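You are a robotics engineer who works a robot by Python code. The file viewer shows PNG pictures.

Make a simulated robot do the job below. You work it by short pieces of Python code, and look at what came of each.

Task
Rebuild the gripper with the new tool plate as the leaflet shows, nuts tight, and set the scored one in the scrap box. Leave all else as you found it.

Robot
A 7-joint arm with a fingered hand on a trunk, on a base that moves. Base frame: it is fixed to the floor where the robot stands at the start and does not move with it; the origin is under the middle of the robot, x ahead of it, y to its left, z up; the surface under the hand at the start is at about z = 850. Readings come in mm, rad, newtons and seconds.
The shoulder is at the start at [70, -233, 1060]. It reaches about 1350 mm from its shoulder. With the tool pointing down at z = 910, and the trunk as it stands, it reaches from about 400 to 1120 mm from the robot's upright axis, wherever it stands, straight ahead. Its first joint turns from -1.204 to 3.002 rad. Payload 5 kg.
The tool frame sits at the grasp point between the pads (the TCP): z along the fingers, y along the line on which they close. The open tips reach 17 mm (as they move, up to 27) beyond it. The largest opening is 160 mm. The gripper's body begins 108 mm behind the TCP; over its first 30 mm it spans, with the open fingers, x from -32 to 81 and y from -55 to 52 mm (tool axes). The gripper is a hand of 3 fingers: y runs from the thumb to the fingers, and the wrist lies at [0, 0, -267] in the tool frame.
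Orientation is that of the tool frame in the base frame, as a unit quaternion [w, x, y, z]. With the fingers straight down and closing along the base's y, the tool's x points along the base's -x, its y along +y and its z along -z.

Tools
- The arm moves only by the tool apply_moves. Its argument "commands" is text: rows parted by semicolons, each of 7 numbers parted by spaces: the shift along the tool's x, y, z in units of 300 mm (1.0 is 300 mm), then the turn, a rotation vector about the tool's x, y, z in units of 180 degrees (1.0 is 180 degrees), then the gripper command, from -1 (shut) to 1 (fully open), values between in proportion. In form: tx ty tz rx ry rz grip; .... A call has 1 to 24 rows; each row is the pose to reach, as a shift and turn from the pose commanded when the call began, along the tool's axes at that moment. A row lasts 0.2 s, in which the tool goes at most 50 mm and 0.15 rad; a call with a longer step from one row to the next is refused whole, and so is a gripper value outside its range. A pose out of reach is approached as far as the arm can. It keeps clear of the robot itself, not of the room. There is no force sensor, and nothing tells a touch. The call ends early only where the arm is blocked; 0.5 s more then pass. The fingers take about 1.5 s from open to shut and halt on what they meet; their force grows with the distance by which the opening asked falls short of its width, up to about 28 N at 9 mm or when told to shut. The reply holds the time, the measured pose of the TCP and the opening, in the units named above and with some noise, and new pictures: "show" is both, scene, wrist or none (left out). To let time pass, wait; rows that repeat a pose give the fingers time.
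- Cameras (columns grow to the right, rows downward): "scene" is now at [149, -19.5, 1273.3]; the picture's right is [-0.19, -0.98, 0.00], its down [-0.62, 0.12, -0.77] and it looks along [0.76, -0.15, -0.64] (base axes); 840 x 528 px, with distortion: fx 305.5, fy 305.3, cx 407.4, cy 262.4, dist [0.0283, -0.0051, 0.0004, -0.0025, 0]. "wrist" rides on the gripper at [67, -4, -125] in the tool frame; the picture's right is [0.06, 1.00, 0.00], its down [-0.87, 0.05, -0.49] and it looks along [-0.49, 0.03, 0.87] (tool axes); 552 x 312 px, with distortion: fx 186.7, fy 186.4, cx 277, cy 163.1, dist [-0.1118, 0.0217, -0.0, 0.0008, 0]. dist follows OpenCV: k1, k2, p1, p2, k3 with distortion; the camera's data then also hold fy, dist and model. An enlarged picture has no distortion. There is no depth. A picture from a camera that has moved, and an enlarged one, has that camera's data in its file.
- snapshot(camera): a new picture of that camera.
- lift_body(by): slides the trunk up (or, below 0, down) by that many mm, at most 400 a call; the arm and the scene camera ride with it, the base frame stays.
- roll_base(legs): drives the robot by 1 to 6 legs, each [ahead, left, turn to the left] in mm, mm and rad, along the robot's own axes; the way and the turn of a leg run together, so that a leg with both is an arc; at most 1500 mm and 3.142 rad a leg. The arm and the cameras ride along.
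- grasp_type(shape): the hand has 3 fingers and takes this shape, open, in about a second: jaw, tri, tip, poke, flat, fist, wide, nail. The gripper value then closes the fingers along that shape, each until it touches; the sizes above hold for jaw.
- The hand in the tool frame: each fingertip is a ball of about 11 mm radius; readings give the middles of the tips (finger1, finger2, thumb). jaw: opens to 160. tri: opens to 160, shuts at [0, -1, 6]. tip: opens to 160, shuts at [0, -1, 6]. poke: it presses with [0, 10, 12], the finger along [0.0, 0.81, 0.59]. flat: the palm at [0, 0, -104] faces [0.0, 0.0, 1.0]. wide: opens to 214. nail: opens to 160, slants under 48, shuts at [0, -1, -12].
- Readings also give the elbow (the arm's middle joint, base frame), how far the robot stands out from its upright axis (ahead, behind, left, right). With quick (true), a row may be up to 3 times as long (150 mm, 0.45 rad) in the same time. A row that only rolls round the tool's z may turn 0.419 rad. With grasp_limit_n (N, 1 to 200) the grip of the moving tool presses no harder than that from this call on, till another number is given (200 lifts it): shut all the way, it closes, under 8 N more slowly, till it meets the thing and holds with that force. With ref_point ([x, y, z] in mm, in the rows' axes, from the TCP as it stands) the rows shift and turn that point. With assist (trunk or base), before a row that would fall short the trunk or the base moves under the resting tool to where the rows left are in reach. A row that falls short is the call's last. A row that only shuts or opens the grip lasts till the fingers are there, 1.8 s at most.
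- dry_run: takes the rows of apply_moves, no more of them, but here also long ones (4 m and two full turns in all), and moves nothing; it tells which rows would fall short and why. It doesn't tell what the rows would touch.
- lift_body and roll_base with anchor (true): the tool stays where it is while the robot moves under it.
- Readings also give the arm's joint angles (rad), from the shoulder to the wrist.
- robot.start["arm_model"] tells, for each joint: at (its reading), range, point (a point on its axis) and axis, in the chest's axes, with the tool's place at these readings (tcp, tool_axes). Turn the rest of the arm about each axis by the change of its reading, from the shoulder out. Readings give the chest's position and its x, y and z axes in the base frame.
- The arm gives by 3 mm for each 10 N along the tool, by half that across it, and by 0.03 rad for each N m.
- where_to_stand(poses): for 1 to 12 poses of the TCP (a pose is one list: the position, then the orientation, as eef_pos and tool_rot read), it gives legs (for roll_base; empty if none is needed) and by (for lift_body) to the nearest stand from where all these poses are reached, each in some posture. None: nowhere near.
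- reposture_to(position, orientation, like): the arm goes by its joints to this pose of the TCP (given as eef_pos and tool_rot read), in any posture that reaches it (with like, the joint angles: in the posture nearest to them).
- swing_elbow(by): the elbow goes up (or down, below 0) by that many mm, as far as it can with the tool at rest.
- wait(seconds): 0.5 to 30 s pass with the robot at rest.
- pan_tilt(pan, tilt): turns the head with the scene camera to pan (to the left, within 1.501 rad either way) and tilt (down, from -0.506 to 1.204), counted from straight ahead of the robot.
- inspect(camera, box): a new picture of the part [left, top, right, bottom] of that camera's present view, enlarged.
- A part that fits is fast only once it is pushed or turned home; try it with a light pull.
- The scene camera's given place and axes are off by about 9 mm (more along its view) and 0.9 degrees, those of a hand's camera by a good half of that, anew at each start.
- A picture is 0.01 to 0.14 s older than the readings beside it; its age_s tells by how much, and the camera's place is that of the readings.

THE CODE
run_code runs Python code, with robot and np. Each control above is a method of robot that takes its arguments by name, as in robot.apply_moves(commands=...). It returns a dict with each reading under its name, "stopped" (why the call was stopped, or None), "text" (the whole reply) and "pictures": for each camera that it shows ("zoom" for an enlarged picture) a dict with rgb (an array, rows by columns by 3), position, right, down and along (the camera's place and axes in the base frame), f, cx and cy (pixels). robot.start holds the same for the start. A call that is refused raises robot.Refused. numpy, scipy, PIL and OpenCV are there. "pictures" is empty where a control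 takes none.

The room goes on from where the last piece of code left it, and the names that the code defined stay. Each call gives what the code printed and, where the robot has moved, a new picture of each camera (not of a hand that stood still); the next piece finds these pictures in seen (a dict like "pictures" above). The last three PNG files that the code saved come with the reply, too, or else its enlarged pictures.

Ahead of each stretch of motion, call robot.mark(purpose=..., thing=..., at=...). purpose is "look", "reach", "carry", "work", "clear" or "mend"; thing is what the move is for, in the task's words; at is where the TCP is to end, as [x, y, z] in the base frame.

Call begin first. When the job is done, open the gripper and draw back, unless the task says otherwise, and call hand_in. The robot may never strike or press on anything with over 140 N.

Request:
begin()

```text
The code runs in /workdir/runs/start0.
time: 0.0
eef_pos: [555.4, 265.2, 997.5]
tool_rot: [0.0, 0.0, 1.0, 0.0]
finger_gap: 160.1
shape: jaw
fingertips: [[15.0, 89.8, 7.6], [-15.2, 90.0, 7.3], [-0.1, -92.0, 5.3]]
joint angles: [2.149, -0.047, -1.562, 1.709, -1.461, 0.564, 1.791]
elbow: [536.9, -169.7, 1365.4]
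trunk travel left (down, up): [-450.0, 490.0]
robot x, y, heading: [0.9, 1.4, 0.002]
stands out: [634.0, 280.0, 368.0, 306.0]
chest position: [4.3, -1.5, 1060.1]
chest axes: [[1.0, 0.0, -0.0042], [0.0, 1.0, 0.0007], [0.0042, -0.0007, 1.0]]
head pan, tilt: [-0.195, 0.684]
at 0 s; pictures: scene, wrist
```

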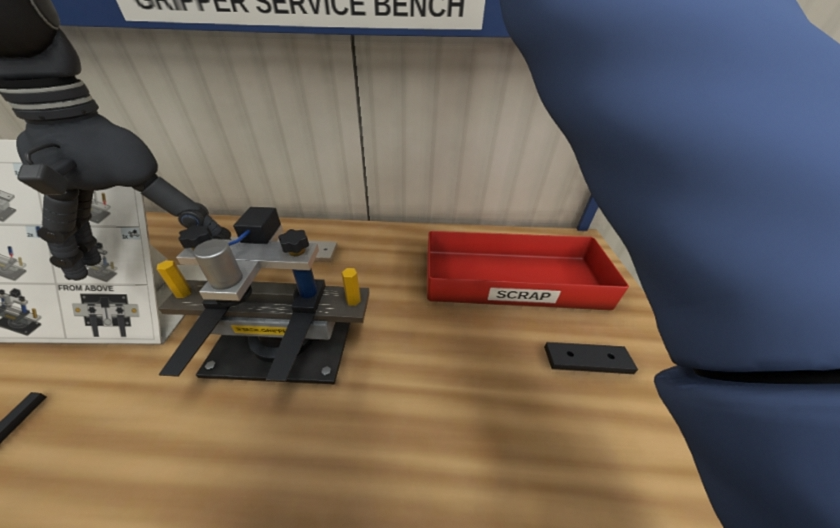

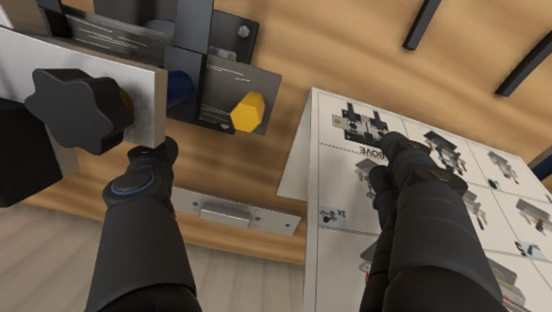

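```python
print(robot.start.keys())
for k,v in robot.start.items():
    if k not in('pictures','text'): print(k,v)
from PIL import Image
def save(p,name): Image.fromarray(p['rgb']).save(name)
z=robot.inspect(camera='scene',box=[140,180,380,400]); save(z['pictures']['zoom'],'a.png'); print(z['pictures']['zoom']['rgb'].shape, z['text'])
z=robot.inspect(camera='scene',box=[0,130,200,360]); save(z['pictures']['zoom'],'b.png')
z=robot.inspect(camera='wrist',box=[290,70,552,312]); save(z['pictures']['zoom'],'c.png')
```

```text
dict_keys(['stopped', 'text', 'time', 'eef_pos', 'tool_rot', 'finger_gap', 'shape', 'fingertips', 'joint angles', 'elbow', 'trunk travel left (down, up)', 'robot x, y, heading', 'stands out', 'chest position', 'chest axes', 'head pan, tilt', 'pictures', 'arm_model'])
stopped None
time 0.0
eef_pos [555.4, 265.2, 997.5]
tool_rot [0.0, 0.0, 1.0, 0.0]
finger_gap 160.1
shape jaw
fingertips [[15.0, 89.8, 7.6], [-15.2, 90.0, 7.3], [-0.1, -92.0, 5.3]]
joint angles [2.149, -0.047, -1.562, 1.709, -1.461, 0.564, 1.791]
elbow [536.9, -169.7, 1365.4]
trunk travel left (down, up) [-450.0, 490.0]
robot x, y, heading [0.9, 1.4, 0.002]
stands out [634.0, 280.0, 368.0, 306.0]
chest position [4.3, -1.5, 1060.1]
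chest axes [[1.0, 0.0, -0.0042], [0.0, 1.0, 0.0007], [0.0042, -0.0007, 1.0]]
head pan, tilt [-0.195, 0.684]
arm_model {'at': [2.14815, -0.04782, -1.56207, 1.7085, -1.46067, 0.56426, 1.79053], 'range': [[-1.15192, 2.96706], [-0.40143, 2.56563], [-2.56563, 2.56563], [0.03491, 2.51327], [-1.46608, 1.46608], [-2.00713, 2.00713], [-3.00197, 3.00197]], 'point': [[65.6, -144.5, 0.9], [65.6, -232.5, 1.0], [206.2, -224.3, 93.4], [532.7, -167.8, 308.4], [496.2, 256.1, 288.5], [545.9, 267.0, 209.2], [546.4, 266.9, 154.2]], 'axis': [[0.0, -1.0, 0.0007], [0.5493, -0.0006, -0.8356], [0.8347, 0.0482, 0.5486], [-0.5489, -0.0081, 0.8358], [0.8206, 0.1849, 0.5407], [-0.2182, 0.9759, -0.0024], [0.0075, -0.0008, -1.0]], 'slides': [False, False, False, False, False, False, False], 'tcp': [547.9, 266.8, -57.5], 'tool_axes': [[-1.0, -0.0004, -0.0075], [-0.0004, 1.0, -0.0008], [0.0075, -0.0008, -1.0]]}
(526, 840, 3) 2.40 times; it has an f, cx and cy of its own
at 0 s; pictures: a.png, b.png, c.png
```

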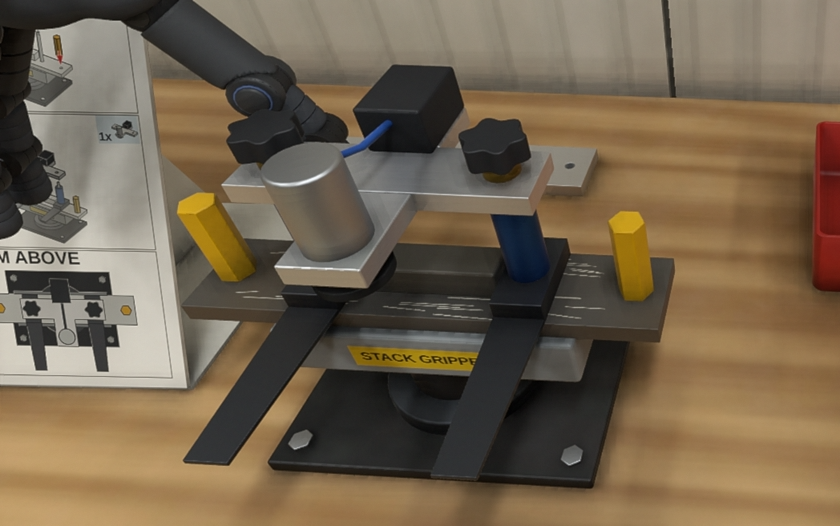

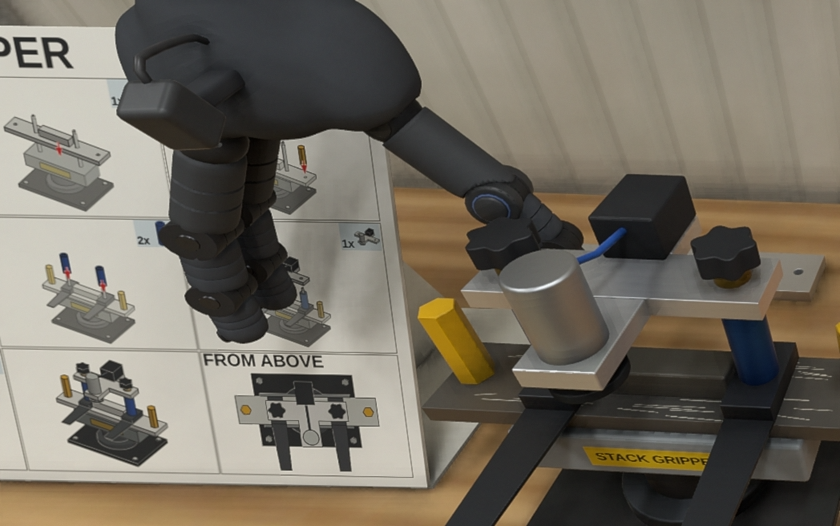

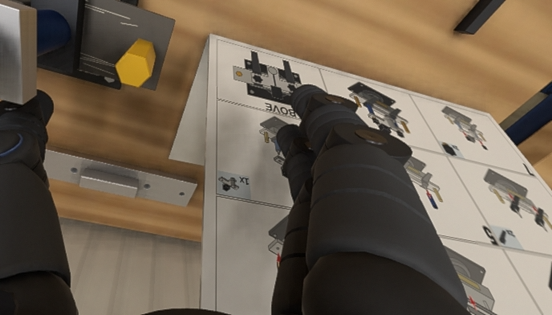

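```python
start_scene=robot.start['pictures']['scene']; start_wrist=robot.start['pictures']['wrist']
print({k:v for k,v in start_scene.items() if k!='rgb'})
robot.mark(purpose='look',thing='leaflet',at=[555,265,997])
r=robot.pan_tilt(pan=0.6,tilt=0.6)
sc_left=r['pictures']['scene']
print(r['text'])
```

```text
{'position': array([ 149. ,  -19.5, 1273.3]), 'right': array([-1.941e-01, -9.810e-01,  1.000e-04]), 'down': array([-0.6229,  0.1232, -0.7725]), 'along': array([ 0.7578, -0.15  , -0.635 ]), 'f': 305.5, 'cx': 407.4, 'cy': 262.4, 'fy': 305.3, 'dist': array([ 0.0283, -0.0051,  0.0004, -0.0025,  0.    ]), 'model': 'radial', 'age_s': 0.036}
time: 1.5
eef_pos: [555.5, 264.7, 997.6]
tool_rot: [-0.001, 0.0, 1.0, 0.001]
finger_gap: 160.1
shape: jaw
fingertips: [[15.0, 89.8, 7.6], [-15.2, 90.0, 7.3], [-0.1, -92.0, 5.3]]
joint angles: [2.149, -0.047, -1.562, 1.709, -1.461, 0.565, 1.791]
elbow: [540.9, -165.2, 1365.6]
trunk travel left (down, up): [-450.0, 490.0]
robot x, y, heading: [0.9, 1.4, 0.002]
stands out: [634.0, 280.0, 367.0, 306.0]
chest position: [4.3, -1.5, 1060.1]
chest axes: [[1.0, 0.0, -0.0042], [0.0, 1.0, 0.0007], [0.0042, -0.0007, 1.0]]
head pan, tilt: [0.599, 0.6]
at 2 s; pictures: scene, wrist
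```

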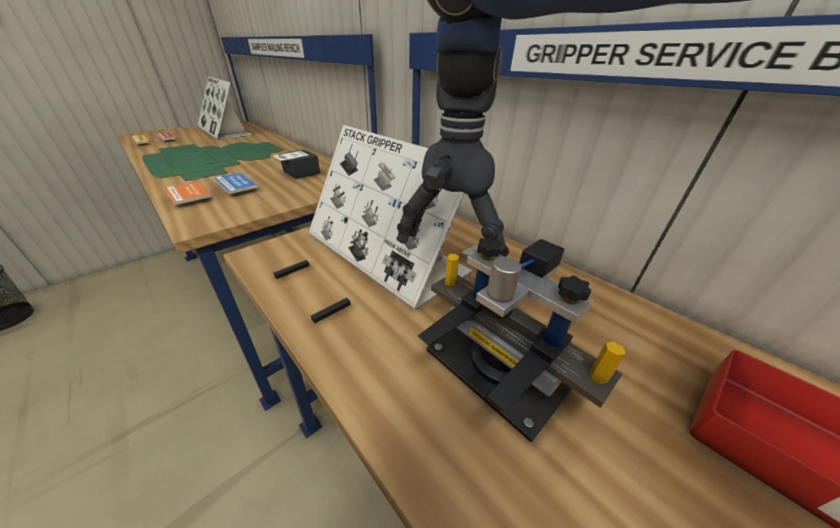

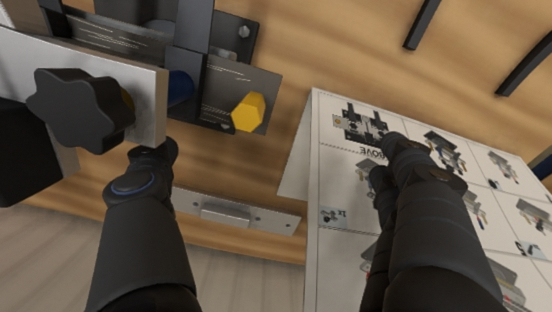

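```python
def zoom(box,name,cam='scene'):
    z=robot.inspect(camera=cam,box=box); p=z['pictures']['zoom']; save(p,name); return p
za=zoom([300,120,470,310],'a.png')
zb=zoom([315,135,420,215],'b.png')
zc=zoom([305,180,410,270],'c.png')
```

```text
at 2 s; pictures: a.png, b.png, c.png
```

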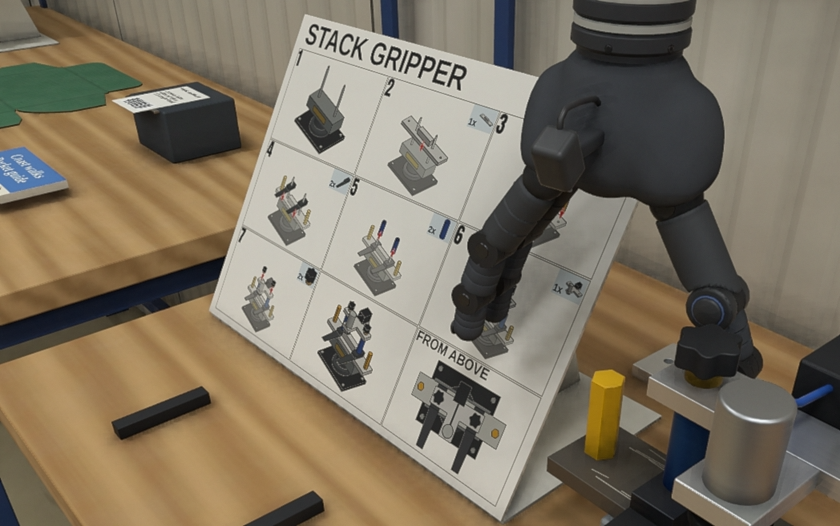

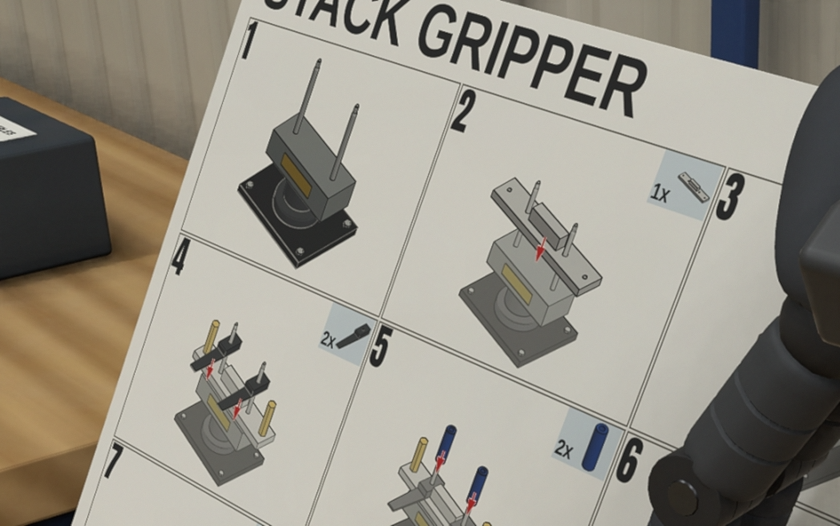

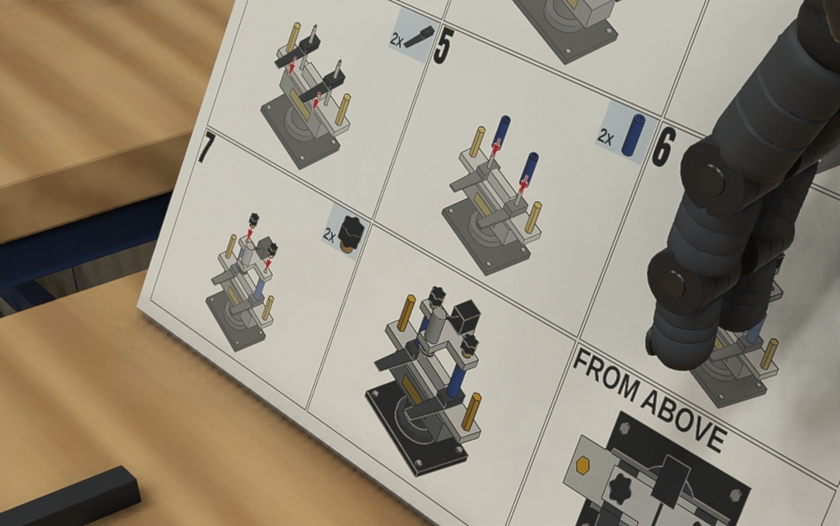

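```python
zl1=zoom([410,220,640,445],'a.png')
zl2=zoom([260,240,380,335],'b.png')
zl3=zoom([370,225,445,300],'c.png')
```

```text
at 2 s; pictures: a.png, b.png, c.png
```

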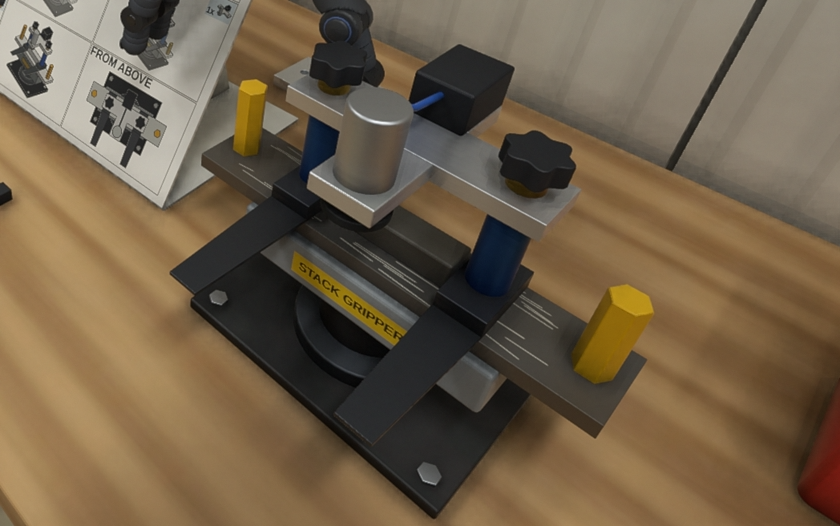

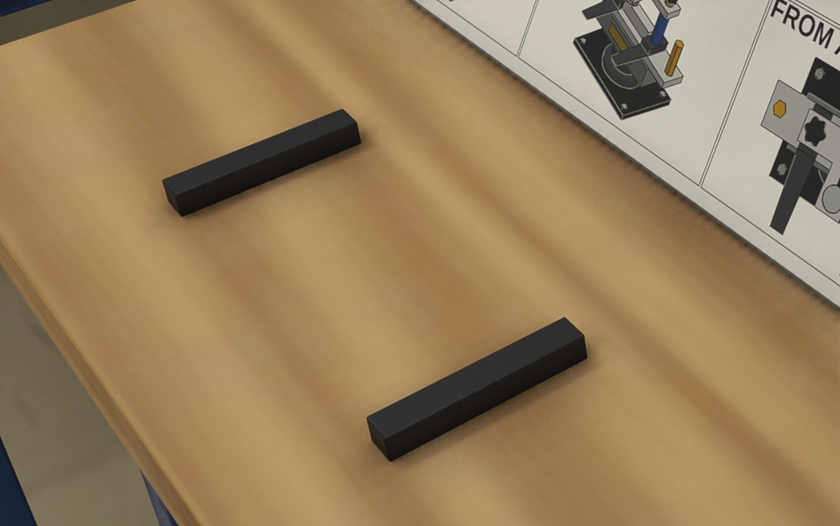

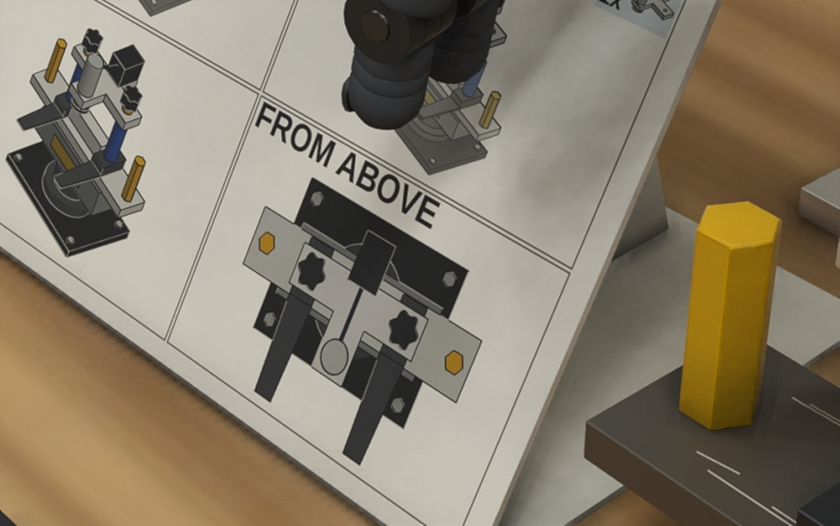

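```python
import cv2, pickle
from scipy.spatial.transform import Rotation as Rot
from scipy.optimize import least_squares
np.set_printoptions(precision=2,suppress=True,linewidth=150)
def KD(p):
    K=np.array([[p['f'],0,p['cx']],[0,p.get('fy',p['f']),p['cy']],[0,0,1.]]); D=np.array(p.get('dist',np.zeros(5)),float); return K,D
def Rc(p):
    M=np.array([p['right'],p['down'],p['along']],float).T
    U,_,Vt=np.linalg.svd(M); return U@Vt
def ray(p,uv):
    K,D=KD(p); n=cv2.undistortPointsIter(np.array([[uv]],float),K,D,None,None,(3,100,1e-9))[0,0]
    d=Rc(p)@np.array([n[0],n[1],1.]); return np.array(p['position'],float),d/np.linalg.norm(d)
def onz(p,uv,z):
    o,d=ray(p,uv); return o+d*(z-o[2])/d[2]
def proj(p,X):
    K,D=KD(p); X=np.atleast_2d(np.array(X,float)); Xc=(X-np.array(p['position']))@Rc(p)
    return cv2.projectPoints(Xc,np.zeros(3),np.zeros(3),K,D)[0][:,0]
def tri(obs):
    A=np.zeros((3,3));b=np.zeros(3)
    for p,uv in obs:
        o,d=ray(p,uv); M=np.eye(3)-np.outer(d,d); A+=M;b+=M@o
    X=np.linalg.solve(A,b)
    return X,[float(np.linalg.norm(np.cross(X-ray(p,uv)[0],ray(p,uv)[1]))) for p,uv in obs]
print({k:v for k,v in zl1.items() if k!='rgb'})
print({k:v for k,v in start_wrist.items() if k!='rgb'})
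S=start_scene;W=start_wrist
print('pinL top',tri([(S,(166,265)),(W,(243,118))]))
print('nutL top',tri([(S,(195,233)),(W,(65,103))]))
print('nutL top',tri([(zl1,(336,57)),(W,(65,103))]))
for n,uv in dict(baseFL=(197,377),baseFR=(335,383),hold1=(546,343),hold2=(626,347),hold3=(636,373),hold4=(552,368),boxFL=(428,301),boxFR=(614,308)).items(): print(n,onz(S,uv,850))
for n,uv in dict(a=(181,215),b=(360,143),c=(390,460),d=(587,357)).items(): print(n,onz(zl2,uv,850))
for n,uv in dict(tabFL=(224,255),tabF=(405,525),leafL=(309,235),leafR=(416,309)).items(): print(n,onz(sc_left,uv,850))
for n,uv in dict(newp1=(300,217),newp2=(292,236),newp3=(172,186)).items(): print(n,onz(W,uv,860))
```

```text
{'position': array([ 137.1,   54.9, 1281.6]), 'right': array([ 0.56, -0.83, -0.  ]), 'down': array([-0.47, -0.32, -0.82]), 'along': array([ 0.68,  0.47, -0.57]), 'f': 719.5, 'cx': 145.5, 'cy': 99.8, 'age_s': 0.032}
{'position': array([ 490.2,  261.9, 1120.5]), 'right': array([-0.06,  1.  ,  0.  ]), 'down': array([0.87, 0.05, 0.49]), 'along': array([ 0.49,  0.03, -0.87]), 'f': 186.7, 'cx': 277.0, 'cy': 163.1, 'fy': 186.4, 'dist': array([-0.11,  0.02, -0.  ,  0.  ,  0.  ]), 'model': 'radial', 'age_s': 0.037}
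pinL top (array([ 527.1 ,  239.8 , 1002.13]), [3.341289317924216, 3.3412893179242174])
nutL top (array([ 508.83,  176.65, 1055.81]), [4.535824690514556, 4.535824690514445])
nutL top (array([ 508.96,  172.94, 1052.39]), [3.9243274281076235, 3.924327428107631])
baseFL [452.52 237.   850.  ]
baseFR [401.34  38.55 850.  ]
hold1 [ 404.96 -302.99  850.  ]
hold2 [ 373.87 -425.46  850.  ]
hold3 [ 331.   -406.14  850.  ]
hold4 [ 361.78 -287.36  850.  ]
boxFL [ 533.8  -135.41  850.  ]
boxFR [ 451.52 -466.13  850.  ]
a [430.45 620.61 850.  ]
b [507.86 599.4  850.  ]
c [383.38 440.42 850.  ]
d [461.2  419.92 850.  ]
tabFL [419.39 816.76 850.  ]
tabF [232.66 124.15 850.  ]
leafL [611.05 720.16 850.  ]
leafR [525.7  300.54 850.  ]
newp1 [753.37 323.41 860.  ]
newp2 [810.01 313.86 860.  ]
newp3 [695.03  86.6  860.  ]
at 2 s; pictures: none, as the robot has not moved
```

```python
robot.mark(purpose='look',thing='gripper',at=[555,265,997])
r=robot.pan_tilt(pan=0.15,tilt=0.72)
sc_mid=r['pictures']['scene']
print({k:v for k,v in sc_mid.items() if k!='rgb'})
print(proj(sc_mid,[[480,120,980],[740,200,860]]))
```

```text
{'position': array([ 148. ,   13.3, 1269.8]), 'right': array([ 0.15, -0.99, -0.  ]), 'down': array([-0.66, -0.1 , -0.75]), 'along': array([ 0.74,  0.11, -0.66]), 'f': 305.5, 'cx': 407.4, 'cy': 262.4, 'fy': 305.3, 'dist': array([ 0.03, -0.01,  0.  , -0.  ,  0.  ]), 'model': 'radial', 'age_s': 0.03}
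[[370.15 254.73]
 [367.9  220.64]]
at 3 s; pictures: scene, wrist
```

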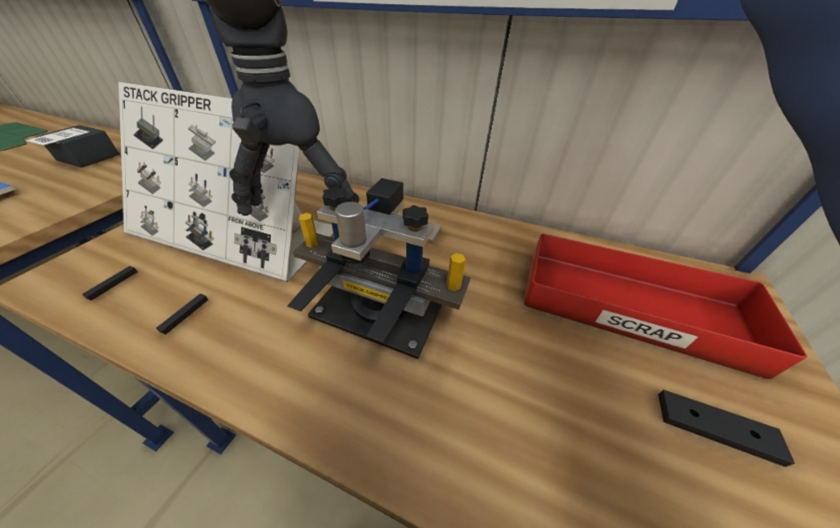

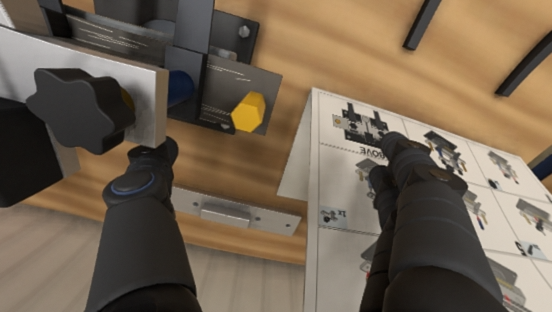

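```python
zm1=zoom([280,175,420,263],'a.png')
zm2=zoom([340,200,480,288],'b.png')
zm3=zoom([285,255,475,365],'c.png')
```

```text
at 3 s; pictures: a.png, b.png, c.png
```

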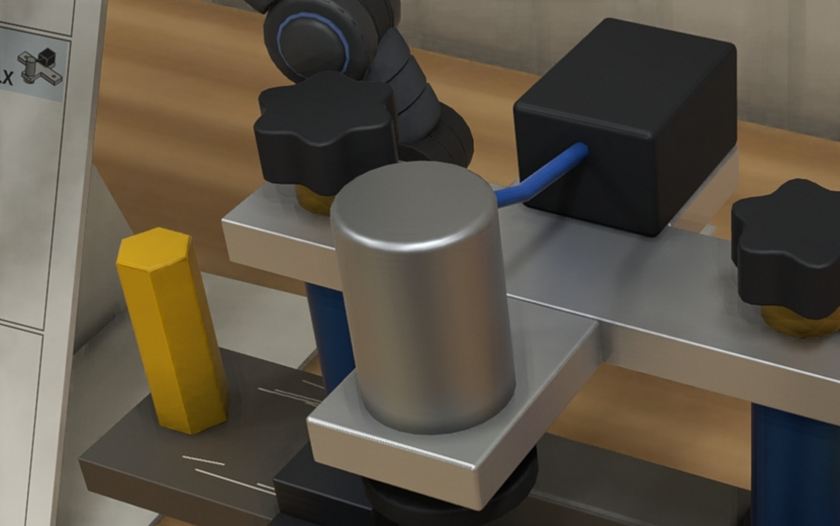

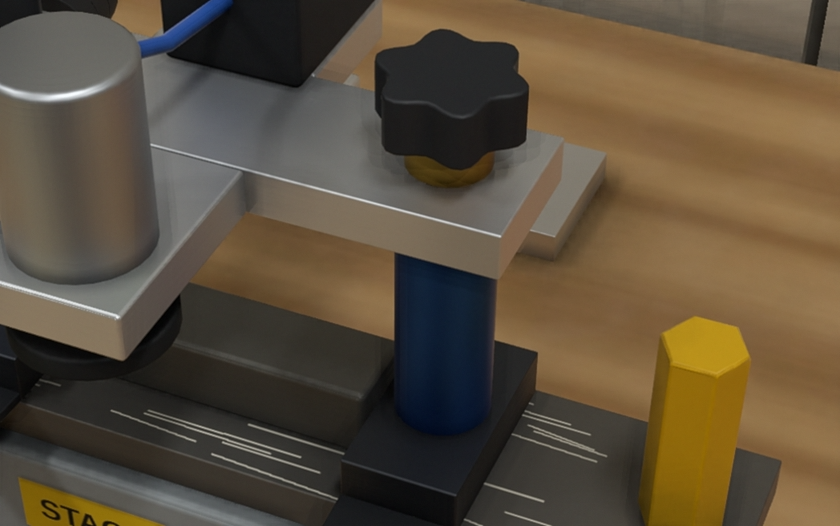

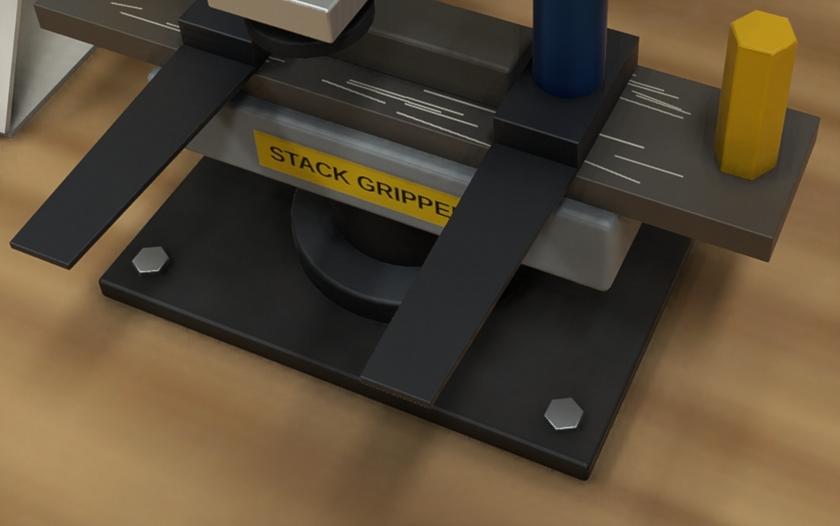

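```python
zw1=zoom([0,20,190,170],'d.png','wrist')
zw2=zoom([140,0,300,150],'e.png','wrist')
zw3=zoom([160,170,310,255],'f.png','wrist')
```

```text
at 3 s; pictures: d.png, e.png, f.png
```

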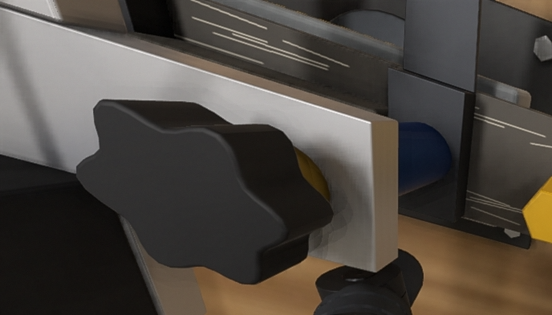

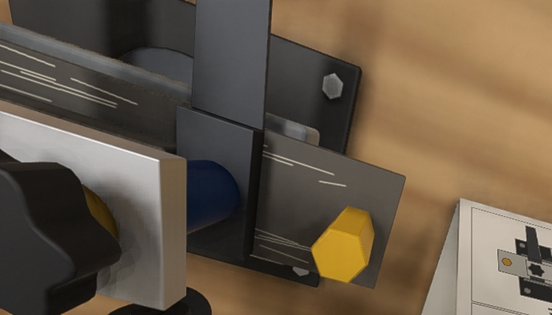

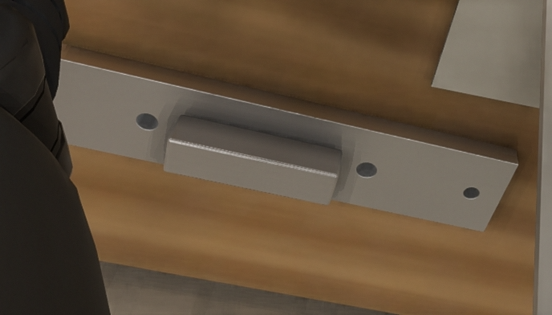

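```python
# camera corrections: 6 numbers (shift, rotvec) in the camera's own axes
CAL={'scene':np.zeros(6),'wrist':np.zeros(6)}
def corr(p,cam,cal=None):
    c=(CAL if cal is None else cal)[cam]; R=Rc(p); R2=R@Rot.from_rotvec(c[3:]).as_matrix()
    q=dict(p); q['position']=np.array(p['position'])+R@c[:3]; q['right'],q['down'],q['along']=R2.T; return q
print(Rc(zm1)-Rc(sc_mid), zm1['right'].tolist())
P0=dict(X=490,Y=120,yaw=-0.253,zt=850,s=55,Lb=75,wb=20,zb1=1030,zb0=1018,xf=70,wf=20,Lp=130,wp=25,zp1=950,zp0=940,wt=14,xt0=25,xt1=25,zt1=965,xtip=110,ztip=953,wbl=11,yp=110,zpin=1000,
        Lbase=100,xbase=80,zbase=858,ybolt=85,xbolt=65,zbolt=862,xv0=5,xv1=50,wv=16,zv=1065)
def pts(P):
    g=type('o',(),P)
    d={}
    for sn,sg in (('L',1),('R',-1)):
        d['brF%st'%sn]=(-g.wb,sg*g.Lb,g.zb1); d['brF%sb'%sn]=(-g.wb,sg*g.Lb,g.zb0); d['brB%st'%sn]=(g.wb,sg*g.Lb,g.zb1); d['brB%sb'%sn]=(g.wb,sg*g.Lb,g.zb0)
        d['arF%st'%sn]=(-g.xf,sg*g.wf,g.zb1); d['arF%sb'%sn]=(-g.xf,sg*g.wf,g.zb0); d['arJ%st'%sn]=(-g.wb,sg*g.wf,g.zb1)
        d['plF%st'%sn]=(-g.wp,sg*g.Lp,g.zp1); d['plF%sb'%sn]=(-g.wp,sg*g.Lp,g.zp0); d['plB%st'%sn]=(g.wp,sg*g.Lp,g.zp1)
        d['pin'+sn]=(0,sg*g.yp,g.zpin)
        d['baF%st'%sn]=(-g.xbase,sg*g.Lbase,g.zbase); d['baF%sb'%sn]=(-g.xbase,sg*g.Lbase,g.zt); d['bolt'+sn]=(-g.xbolt,sg*g.ybolt,g.zbolt)
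        d['vF'+sn]=(g.xv0,sg*g.wv,g.zv); d['vB'+sn]=(g.xv1,sg*g.wv,g.zv)
        for s2,g2 in (('L',1),('R',-1)):
            d['t%sF%s'%(sn,s2)]=(-g.xt0,sg*g.s+g2*g.wt,g.zt1); d['t%sB%s'%(sn,s2)]=(g.xt1,sg*g.s+g2*g.wt,g.zt1); d['t%stip%s'%(sn,s2)]=(-g.xtip,sg*g.s+g2*g.wbl,g.ztip)
    return d
def A2W(P,v):
    c,s=np.cos(P['yaw']),np.sin(P['yaw']); v=np.array(v,float)
    return np.stack([P['X']+c*v[...,0]-s*v[...,1],P['Y']+s*v[...,0]+c*v[...,1],v[...,2]],-1)
def W2A(P,v):
    c,s=np.cos(P['yaw']),np.sin(P['yaw']); v=np.array(v,float); x=v[...,0]-P['X'];y=v[...,1]-P['Y']
    return np.stack([c*x+s*y,-s*x+c*y,v[...,2]],-1)
OBS=[(zm1,'scene',dict(brFLt=(222,218),brFLb=(227,260),arFLt=(309,417),arFRt=(476,467),arFRb=(482,510),arFLb=(315,459),arJRt=(599,321),plFLt=(80,461),plFLb=(89,490),pinL=(155,248),tLFL=(273,475),vFL=(515,104),vFR=(652,136),vBR=(737,43),vBL=(607,17))),
(zm2,'scene',dict(brFRt=(500,239),brFRb=(498,278),brBRt=(563,139),arFRt=(121,319),arFRb=(124,360),arJRt=(241,171),tRFL=(342,457),tRFR=(455,498),tRBR=(537,352),plBRt=(780,461),pinR=(704,345))),
(zm3,'scene',dict(plFRt=(773,236),plFRb=(769,261),plBRt=(820,118),plFLt=(35,5),tRFL=(495,116),tRFR=(577,141),tRBR=(639,37),tRtipL=(360,377),tRtipR=(433,402),tLtipL=(10,243),tLtipR=(69,264),baFLt=(99,281),baFRt=(587,467),baFRb=(585,481),boltL=(150,259),boltR=(563,412))),
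(zw1,'wrist',dict(brFLt=(371,122),brBLt=(374,272),brFLb=(398,120))),
(zw2,'wrist',dict(brFLt=(160,159),brBLt=(163,310),brFLb=(186,158),tLFR=(177,106),tLFL=(254,130),tLBL=(245,257),plFLt=(405,176),plBLt=(373,288),pinL=(339,254),boltL=(333,86),baFLt=(361,67))),
(zl1,'scene',dict(plFRt=(602,421),plFRb=(596,437),plBRt=(647,359),pinR=(631,300),pinL=(252,87),plFLt=(202,154),boltL=(218,297),boltR=(429,473),tLtipL=(169,272),tLtipR=(195,292),arFRt=(374,211),arFLt=(308,173),brFRt=(545,225),brFLt=(287,84),baFRt=(437,511)))]
def fit(OBS,P0,verbose=True,zt_sig=3):
    keys=list(P0)
    def unpack(x): return dict(zip(keys,x[:len(keys)])),{'scene':x[-12:-6],'wrist':x[-6:]}
    def res(x,lab=None):
        P,cal=unpack(x); d=pts(P); out=[]
        for p,cam,o in OBS:
            q=corr(p,cam,cal); uv=proj(q,A2W(P,[d[k] for k in o])); e=(uv-np.array(list(o.values())))/1.5; out+=list(e.ravel())
            if lab is not None: lab.append({k:(ee*1.5).round(1).tolist() for k,ee in zip(o,e) if np.abs(ee).max()>1.5})
        out+=list(cal['scene']/[5,5,8,.009,.009,.009])+list(cal['wrist']/[3,3,4,.005,.005,.005])+[(P['zt']-850)/zt_sig]
        out+=[(P[k]-P0[k])/100 for k in keys]
        return np.array(out)
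    x0=np.r_[[P0[k] for k in keys],CAL['scene'],CAL['wrist']]
    s=least_squares(res,x0,x_scale='jac',loss='soft_l1'); P,cal=unpack(s.x)
    sd=np.sqrt(np.diag(np.linalg.inv(s.jac.T@s.jac)))
    if verbose:
        print('cost',s.cost,'n',len(s.fun)); print({k:(round(float(v),3 if k=='yaw' else 1),round(float(e),3 if k=='yaw' else 1)) for (k,v),e in zip(P.items(),sd)})
        for c in cal: print(c,cal[c][:3],np.degrees(cal[c][3:]))
        lab=[];res(s.x,lab);print(lab)
    return P,cal
P,cal=fit(OBS,P0)
```

```text
[[0. 0. 0.]
 [0. 0. 0.]
 [0. 0. 0.]] [0.1515, -0.9885, -0.0013]
cost 28.861215398044273 n 189
{'X': (496.8, 2.7), 'Y': (120.7, 3.2), 'yaw': (-0.236, 0.006), 'zt': (849.3, 2.6), 's': (60.4, 0.4), 'Lb': (80.1, 0.5), 'wb': (20.1, 0.3), 'zb1': (1031.8, 2.3), 'zb0': (1020.7, 2.3), 'xf': (74.5, 0.6), 'wf': (19.8, 0.2), 'Lp': (140.1, 0.9), 'wp': (28.6, 0.3), 'zp1': (945.4, 2.5), 'zp0': (934.4, 2.5), 'wt': (14.7, 0.2), 'xt0': (27.7, 0.4), 'xt1': (26.8, 0.6), 'zt1': (960.4, 2.4), 'xtip': (124.8, 0.8), 'ztip': (948.4, 2.5), 'wbl': (11.0, 0.3), 'yp': (122.3, 0.8), 'zpin': (1000.6, 2.4), 'Lbase': (99.3, 0.7), 'xbase': (74.7, 0.7), 'zbase': (858.2, 2.7), 'ybolt': (85.2, 0.6), 'xbolt': (60.5, 0.7), 'zbolt': (862.0, 2.8), 'xv0': (13.5, 0.7), 'xv1': (60.5, 0.8), 'wv': (17.4, 0.2), 'zv': (1059.3, 2.4)}
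scene [-2.99 -2.74  7.77] [-0.37 -0.5  -0.87]
wrist [-3.58  0.27  0.1 ] [ 0.12 -0.04  0.06]
[{'brFLt': [-1.4, 3.2], 'brFLb': [2.5, 0.8]}, {'arJRt': [2.6, -0.1], 'tRFR': [1.4, -5.0]}, {}, {}, {'tLBL': [-2.6, 0.7], 'pinL': [-0.6, 2.4]}, {'plFRt': [0.8, 4.0]}]
at 3 s; pictures: none, as the robot has not moved
```

```python
CAL.update(cal)
def circ(c,r,n=48,star=0,ph=0):
    t=np.linspace(0,2*np.pi,n+1); rr=r-star*(1-np.cos(6*(t-ph)))/2
    return np.c_[c[0]+rr*np.cos(t),c[1]+rr*np.sin(t),np.full(n+1,c[2])]
def draw(p,cam,lines,name,col=(0,255,0),sc=1):
    im=np.ascontiguousarray(p['rgb']).copy(); q=corr(p,cam)
    if sc!=1: im=cv2.resize(im,None,fx=sc,fy=sc,interpolation=cv2.INTER_CUBIC)
    for L in lines:
        uv=(proj(q,L)+.5)*sc-.5
        if len(uv)==1: cv2.circle(im,tuple(np.round(uv[0]).astype(int).tolist()),2,col,-1)
        else: cv2.polylines(im,[np.round(uv*16).astype(np.int32)],False,col,1,cv2.LINE_AA,4)
    Image.fromarray(im).save(name)
def Aon(p,cam,uv,z): return W2A(P,onz(corr(p,cam),uv,z))
# knob tips on right nut
for z in (1052,1055,1058):
    t=np.array([Aon(zm2,'scene',uv,z) for uv in [(441,30),(514,45),(527,88),(464,117),(384,98),(376,56)]]); c=t.mean(0); print(z,c,np.linalg.norm(t-c,axis=1),np.degrees(np.arctan2(*(t-c)[:,1::-1].T)))
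    t=np.array([Aon(zm1,'scene',uv,z) for uv in [(333,71),(390,85),(388,119),(322,144),(256,127),(262,93)]]); c=t.mean(0); print(z,c,np.linalg.norm(t-c,axis=1),np.degrees(np.arctan2(*(t-c)[:,1::-1].T)))
for z in (1068,1072,1076):
    t=np.array([Aon(zm1,'scene',uv,z) for uv in [(331,208),(497,200),(415,161),(413,247)]]); print('cyl',z,t[:,:2].tolist())
L=[]
for sg in (1,-1):
    L+=[circ((0,60.4*sg,1055.5),18.5,star=4),circ((0,60.4*sg,1041.5),18.5,star=4),circ((0,60.4*sg,1031.8),11),circ((0,60.4*sg,960.4),12),circ((0,122.3*sg,945.4),10,6),circ((0,122.3*sg,1000.6),10,6)]
L+=[circ((-54,0,1031.8),17),circ((-54,0,1074),17),circ((-54,0,1005),22),circ((-54,0,999),22)]
L=[A2W(P,l) for l in L]
draw(zm1,'scene',L,'a.png');draw(zm2,'scene',L,'b.png');draw(zw1,'wrist',L,'c.png')
```

```text
1052 [   5.64  -58.06 1052.  ] [17.09 17.77 17.27 17.51 17.7  17.37] [  29.58  -29.19  -88.19 -149.02  148.89   92.48]
1052 [   6.32   64.64 1052.  ] [17.03 17.04 16.73 17.55 17.37 17.24] [  27.12  -30.1   -87.71 -149.26  147.83   92.59]
1055 [   1.25  -59.77 1055.  ] [16.85 17.52 17.03 17.27 17.45 17.13] [  29.58  -29.19  -88.19 -149.02  148.89   92.48]
1055 [   1.93   61.21 1055.  ] [16.79 16.8  16.49 17.31 17.12 17.  ] [  27.12  -30.1   -87.71 -149.26  147.83   92.59]
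1058 [  -3.13  -61.48 1058.  ] [16.62 17.28 16.78 17.02 17.21 16.89] [  29.58  -29.19  -88.19 -149.02  148.89   92.48]
1058 [  -2.47   57.79 1058.  ] [16.55 16.56 16.26 17.06 16.88 16.75] [  27.12  -30.1   -87.71 -149.26  147.83   92.59]
cyl 1068 [[-51.58207822508917, 22.47295409263309], [-35.61678520500369, -6.601260258650808], [-29.169597937453318, 16.503367798737226], [-57.173298169757544, 0.002870904457623169]]
cyl 1072 [[-56.74615606905489, 18.38975914561385], [-41.1022533542472, -10.099174959681683], [-34.78485158336721, 12.540343972847015], [-62.224821619473595, -3.6279886619092867]]
cyl 1076 [[-61.9102339130206, 14.306564198594556], [-46.587721503490606, -13.597089660712534], [-40.40010522928122, 8.577320146956808], [-67.27634506918963, -7.258848228276227]]
at 3 s; pictures: a.png, b.png, c.png
```

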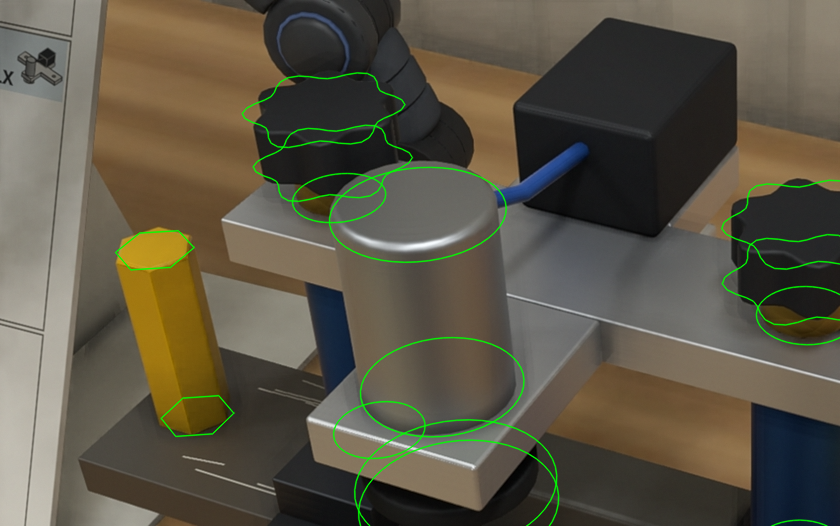

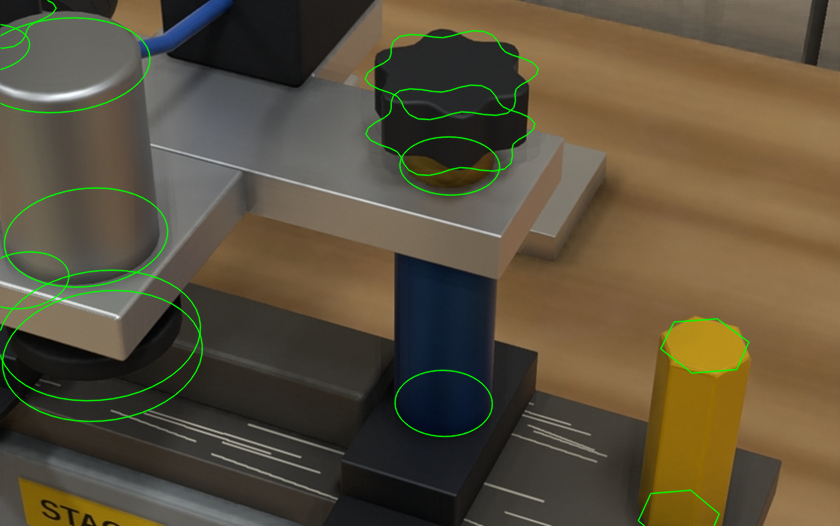

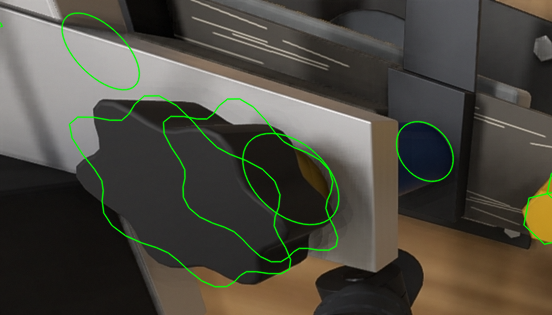

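```python
AM=robot.start['arm_model']
at=np.array(AM['at']);rng=np.array(AM['range']);JP=np.array(AM['point']);JA=np.array(AM['axis']);JA=JA/np.linalg.norm(JA,axis=1)[:,None]
def fk(q,chest):
    R=np.eye(3);t=np.zeros(3);js=[]
    for i in range(7):
        js.append(R@JP[i]+t+chest)
        Ri=Rot.from_rotvec(JA[i]*(q[i]-at[i])).as_matrix(); ti=JP[i]-Ri@JP[i]
        t=R@ti+t;R=R@Ri
    return R@np.array(AM['tcp'])+t+chest,R@np.array(AM['tool_axes']).T,js
def Rdown(psi):  # psi: turn about base z from the start orientation
    return Rot.from_rotvec([0,0,psi]).as_matrix()@np.diag([-1.,1,-1])
def ik(p,R,chest,q0=at):
    mid=rng.mean(1);half=(rng[:,1]-rng[:,0])/2
    def f(q):
        pp,RR,_=fk(q,chest); return np.r_[(pp-p),300*Rot.from_matrix(RR@R.T).as_rotvec(),0.5*((q-mid)/half)[:6]**3]
    s=least_squares(f,np.clip(q0,rng[:,0]+.01,rng[:,1]-.01),bounds=(rng[:,0],rng[:,1])); return s.x,np.abs(s.fun[:6]).max()
for dz in (0,120,240,360):
    print('trunk',dz)
    ch=np.array([4.3,-1.5,1060+dz])
    for n,p in dict(nutL=(511,179,1062),nutR=(483,62,1062),high=(497,120,1140),front=(330,50,872),frontL=(390,280,872),rest=(445,520,900),new=(750,190,880),scrap=(540,-320,920),hold=(370,-355,915)).items():
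        q,e=ik(np.array(p),Rdown(-.236),ch); print('  ',n,q,round(e,1),fk(q,ch)[2][3].round())
```

```text
trunk 0
   nutL [ 2.5   0.1  -1.81  1.92 -1.06  0.82  2.17] 0.0 [ 412. -254. 1507.]
   nutR [ 2.52  0.31 -1.79  2.13 -1.1   0.8   2.15] 0.0 [ 392. -372. 1501.]
   high [ 2.62  0.21 -1.82  1.94 -1.11  0.95  2.07] 0.0 [ 353. -313. 1541.]
   front [ 2.97 -0.14 -2.31  2.51 -0.04  0.43  2.64] 6.0 [ 188. -127. 1601.]
   frontL [ 2.27 -0.16 -1.71  2.05 -0.99  0.48  2.55] 0.0 [ 493. -107. 1410.]
   rest [ 2.15 -0.4  -1.64  1.52 -1.15  0.52  2.29] 33.6 [ 491.   20. 1334.]
   new [ 2.16 -0.03 -2.06  1.52 -1.09  0.62  1.79] 0.0 [ 543. -182. 1361.]
   scrap [ 2.52  0.95 -2.23  2.31 -1.35  0.49  1.48] 0.0 [ 292. -672. 1336.]
   hold [ 2.94  1.07 -2.57  2.51 -1.33  0.66  1.45] 33.6 [ 156. -716. 1339.]
trunk 120
   nutL [ 2.33  0.07 -1.83  2.02 -1.03  0.6   2.25] 0.0 [ 481. -239. 1565.]
   nutR [ 2.35  0.28 -1.83  2.24 -1.06  0.57  2.25] 0.0 [ 465. -355. 1563.]
   high [ 2.45  0.2  -1.8   2.08 -1.06  0.73  2.2 ] 0.0 [ 431. -310. 1606.]
   front [ 2.76 -0.37 -2.38  2.51 -0.01  0.14  2.64] 8.2 [ 284.   -6. 1649.]
   frontL [ 2.06 -0.23 -1.81  2.06 -1.03  0.27  2.54] 0.0 [ 547.  -69. 1430.]
   rest [ 1.81 -0.4  -1.6   1.53 -1.31  0.21  2.21] 40.2 [ 558.   20. 1299.]
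   new [ 1.99 -0.03 -2.05  1.53 -1.09  0.44  1.8 ] 0.0 [ 589. -185. 1393.]
   scrap [ 2.27  0.99 -2.21  2.35 -1.3   0.24  1.52] 0.0 [ 339. -686. 1381.]
   hold [ 2.61  1.14 -2.57  2.51 -1.26  0.36  1.44] 44.4 [ 225. -735. 1386.]
trunk 240
   nutL [ 2.16  0.03 -1.89  2.07 -1.03  0.39  2.29] 0.0 [ 543. -214. 1606.]
   nutR [ 2.18  0.23 -1.91  2.29 -1.04  0.33  2.29] 0.0 [ 532. -325. 1610.]
   high [ 2.28  0.16 -1.85  2.16 -1.03  0.5   2.28] 0.0 [ 499. -288. 1661.]
   front [ 1.85 -0.02 -2.03  2.49 -1.06 -0.17  2.64] 0.0 [ 612. -188. 1444.]
   frontL [ 1.82 -0.27 -1.91  2.01 -1.1   0.06  2.49] 0.0 [ 587.  -48. 1422.]
   rest [ 1.47 -0.4  -1.58  1.48 -1.44 -0.1   2.1 ] 42.7 [ 570.   20. 1252.]
   new [ 1.8  -0.03 -2.05  1.48 -1.1   0.27  1.76] 0.0 [ 620. -183. 1411.]
   scrap [ 1.98  1.   -2.16  2.32 -1.25  0.    1.49] 0.0 [ 379. -691. 1414.]
   hold [ 2.26  1.15 -2.57  2.51 -1.15 -0.    1.44] 32.1 [ 282. -737. 1438.]
trunk 360
   nutL [ 1.96 -0.01 -1.96  2.05 -1.05  0.18  2.27] 0.0 [ 593. -191. 1624.]
   nutR [ 1.98  0.17 -2.    2.27 -1.05  0.1   2.27] 0.0 [ 589. -296. 1630.]
   high [ 2.1   0.11 -1.92  2.18 -1.03  0.28  2.29] 0.0 [ 560. -259. 1697.]
   front [ 1.58 -0.01 -2.15  2.36 -1.12 -0.39  2.51] 0.0 [ 631. -196. 1410.]
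   frontL [ 1.56 -0.28 -2.    1.9  -1.17 -0.14  2.38] 0.0 [ 601.  -48. 1403.]
   rest [ 1.21 -0.4  -1.6   1.37 -1.47 -0.35  1.97] 41.8 [ 540.   20. 1244.]
   new [ 1.59 -0.04 -2.03  1.38 -1.12  0.11  1.67] 0.0 [ 630. -179. 1419.]
   scrap [ 1.67  1.   -2.07  2.23 -1.2  -0.21  1.41] 0.0 [ 399. -690. 1436.]
   hold [ 1.93  1.1  -2.57  2.51 -1.01 -0.4   1.44] 2.8 [ 336. -726. 1489.]
at 3 s; pictures: none, as the robot has not moved
```

```python
zh=zoom([200,70,380,230],'a.png')
zho=zoom([640,375,810,480],'b.png')
zsb=zoom([515,220,815,390],'c.png')
```

```text
at 3 s; pictures: a.png, b.png, c.png
```

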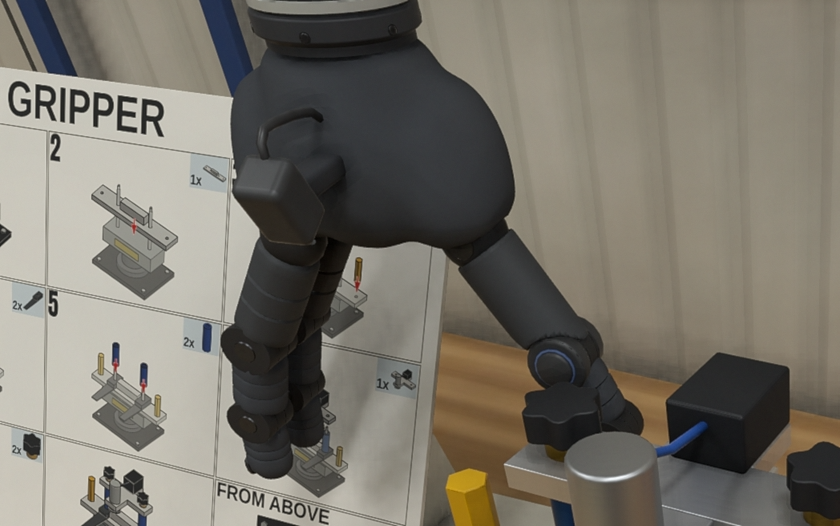

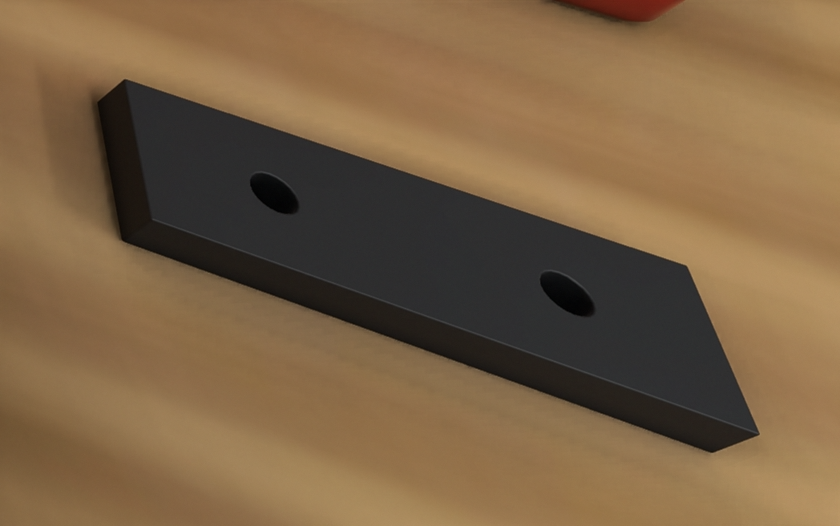

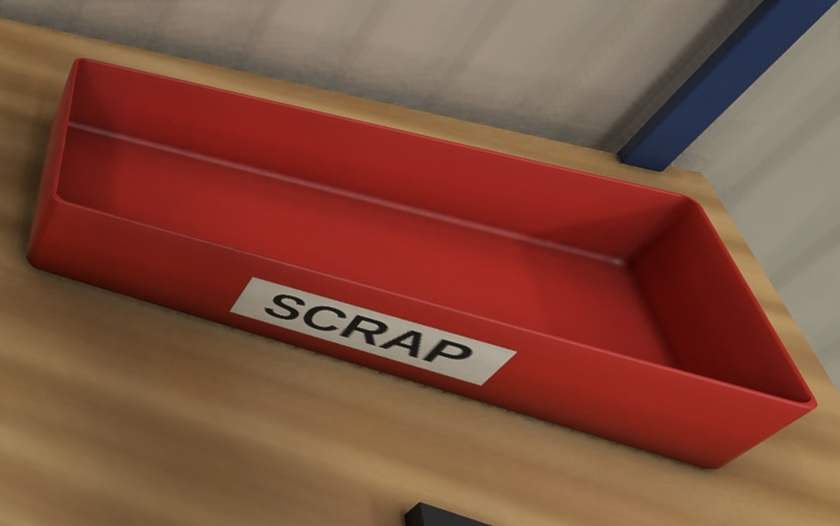

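```python
def Aonx(p,cam,uv,ax,val):
    o,d=ray(corr(p,cam),uv); o2=W2A(P,o); d2=W2A(P,o+d)-o2; return o2+d2*(val-o2[ax])/d2[ax]
z4=zoom([350,245,430,295],'a.png')
print('handle FR bottom',Aon(zm2,'scene',(355,445),945.4))
for z in (958,960,962,964,966): print(z,'handle top FR',Aon(zm2,'scene',(362,400),z),'back edge',Aon(zm2,'scene',(190,285),z),Aon(zm2,'scene',(394,340),z))
print('new plate');
for uv in [(518,163),(485,231),(472,193),(367,170),(146,121),(62,59)]: print(uv,Aon(zw3,'wrist',uv,860.5))
for z in (875,878,881): print(z,[Aon(zw3,'wrist',uv,z).round(1).tolist() for uv in [(168,139),(337,174),(330,204),(164,170)]])
for uv in [(606,154),(555,236)]: print(uv,Aon(zm2,'scene',uv,860.5))
print('holder',[Aon(zho,'scene',uv,861).round(1).tolist() for uv in [(125,79),(687,265),(760,434),(153,220),(274,192),(567,293)]],Aon(zho,'scene',(122,240),849.3))
print('box',[Aon(zsb,'scene',uv,849.3).round(1).tolist() for uv in [(29,266),(714,469)]])
for z in (890,900):print('box',[Aon(zsb,'scene',uv,z).round(1).tolist() for uv in [(55,200),(818,405),(695,197),(77,57)]])
print('rests',[Aon(zl2,'scene',uv,849.3).round(1).tolist() for uv in [(181,215),(360,143),(390,460),(587,357)]])
print('rests top',[Aon(zl2,'scene',uv,861).round(1).tolist() for uv in [(367,416),(384,434),(584,333),(565,317)]])
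print('table edge',[Aon(sc_mid,'scene',uv,849.3).round(1).tolist() for uv in [(0,305),(200,407),(420,525)]])
print('leaflet',[Aon(sc_mid,'scene',uv,849.3).round(1).tolist() for uv in [(124,233),(286,281)]],Aon(zw3,'wrist',(432,87),850))
print('robot',W2A(P,[0,0,0]),'shoulder',W2A(P,[70,-233,1060]))
```

```text
handle FR bottom [ -8.44 -40.12 945.4 ]
958 handle top FR [ -4.86 -40.6  958.  ] back edge [ 18.14  20.09 958.  ] [ 19.25 -38.84 958.  ]
960 handle top FR [ -6.83 -41.51 960.  ] back edge [ 16.03  18.79 960.  ] [ 17.13 -39.76 960.  ]
962 handle top FR [ -8.79 -42.41 962.  ] back edge [ 13.91  17.49 962.  ] [ 15.01 -40.67 962.  ]
964 handle top FR [-10.75 -43.32 964.  ] back edge [ 11.8   16.19 964.  ] [ 12.89 -41.59 964.  ]
966 handle top FR [-12.72 -44.22 966.  ] back edge [  9.69  14.89 966.  ] [ 10.77 -42.51 966.  ]
new plate
(518, 163) [201.57 255.51 860.5 ]
(485, 231) [259.94 256.4  860.5 ]
(472, 193) [231.54 238.5  860.5 ]
(367, 170) [231.38 176.   860.5 ]
(146, 121) [230.64  54.03 860.5 ]
(62, 59) [201.16  10.21 860.5 ]
875 [[224.8, 70.2, 875.0], [223.9, 158.9, 875.0], [247.4, 160.4, 875.0], [247.8, 70.4, 875.0]]
878 [[221.6, 71.0, 878.0], [220.7, 158.6, 878.0], [244.0, 160.0, 878.0], [244.3, 71.1, 878.0]]
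881 [[218.4, 71.7, 881.0], [217.5, 158.3, 881.0], [240.5, 159.7, 881.0], [240.8, 71.9, 881.0]]
(606, 154) [255.45 -25.5  860.5 ]
(555, 236) [198.98 -24.87 860.5 ]
holder [[10.3, -422.5, 861.0], [10.4, -542.7, 861.0], [-29.5, -542.7, 861.0], [-29.6, -422.6, 861.0], [-9.2, -452.5, 861.0], [-9.5, -512.9, 861.0]] [ -30.52 -421.34  849.3 ]
box [[97.2, -234.3, 849.3], [98.0, -569.0, 849.3]]
box [[116.5, -236.7, 890.0], [119.7, -590.7, 890.0], [272.6, -590.5, 890.0], [271.8, -235.3, 890.0]]
box [[105.2, -235.2, 900.0], [108.3, -579.8, 900.0], [257.2, -579.6, 900.0], [256.4, -233.8, 900.0]]
rests [[-189.9, 466.2, 849.3], [-110.9, 465.2, 849.3], [-190.0, 284.9, 849.3], [-110.5, 284.5, 849.3]]
rests top [[-190.0, 297.4, 861.0], [-189.7, 285.7, 861.0], [-110.3, 284.6, 861.0], [-110.8, 296.7, 861.0]]
table edge [[-254.2, 592.4, 849.3], [-250.8, 139.0, 849.3], [-248.7, -171.6, 849.3]]
leaflet [[-39.4, 615.1, 849.3], [-20.2, 191.8, 849.3]] [172.13 196.2  850.  ]
robot [-454.82 -233.57    0.  ] shoulder [-332.27 -443.74 1060.  ]
at 3 s; pictures: a.png
```

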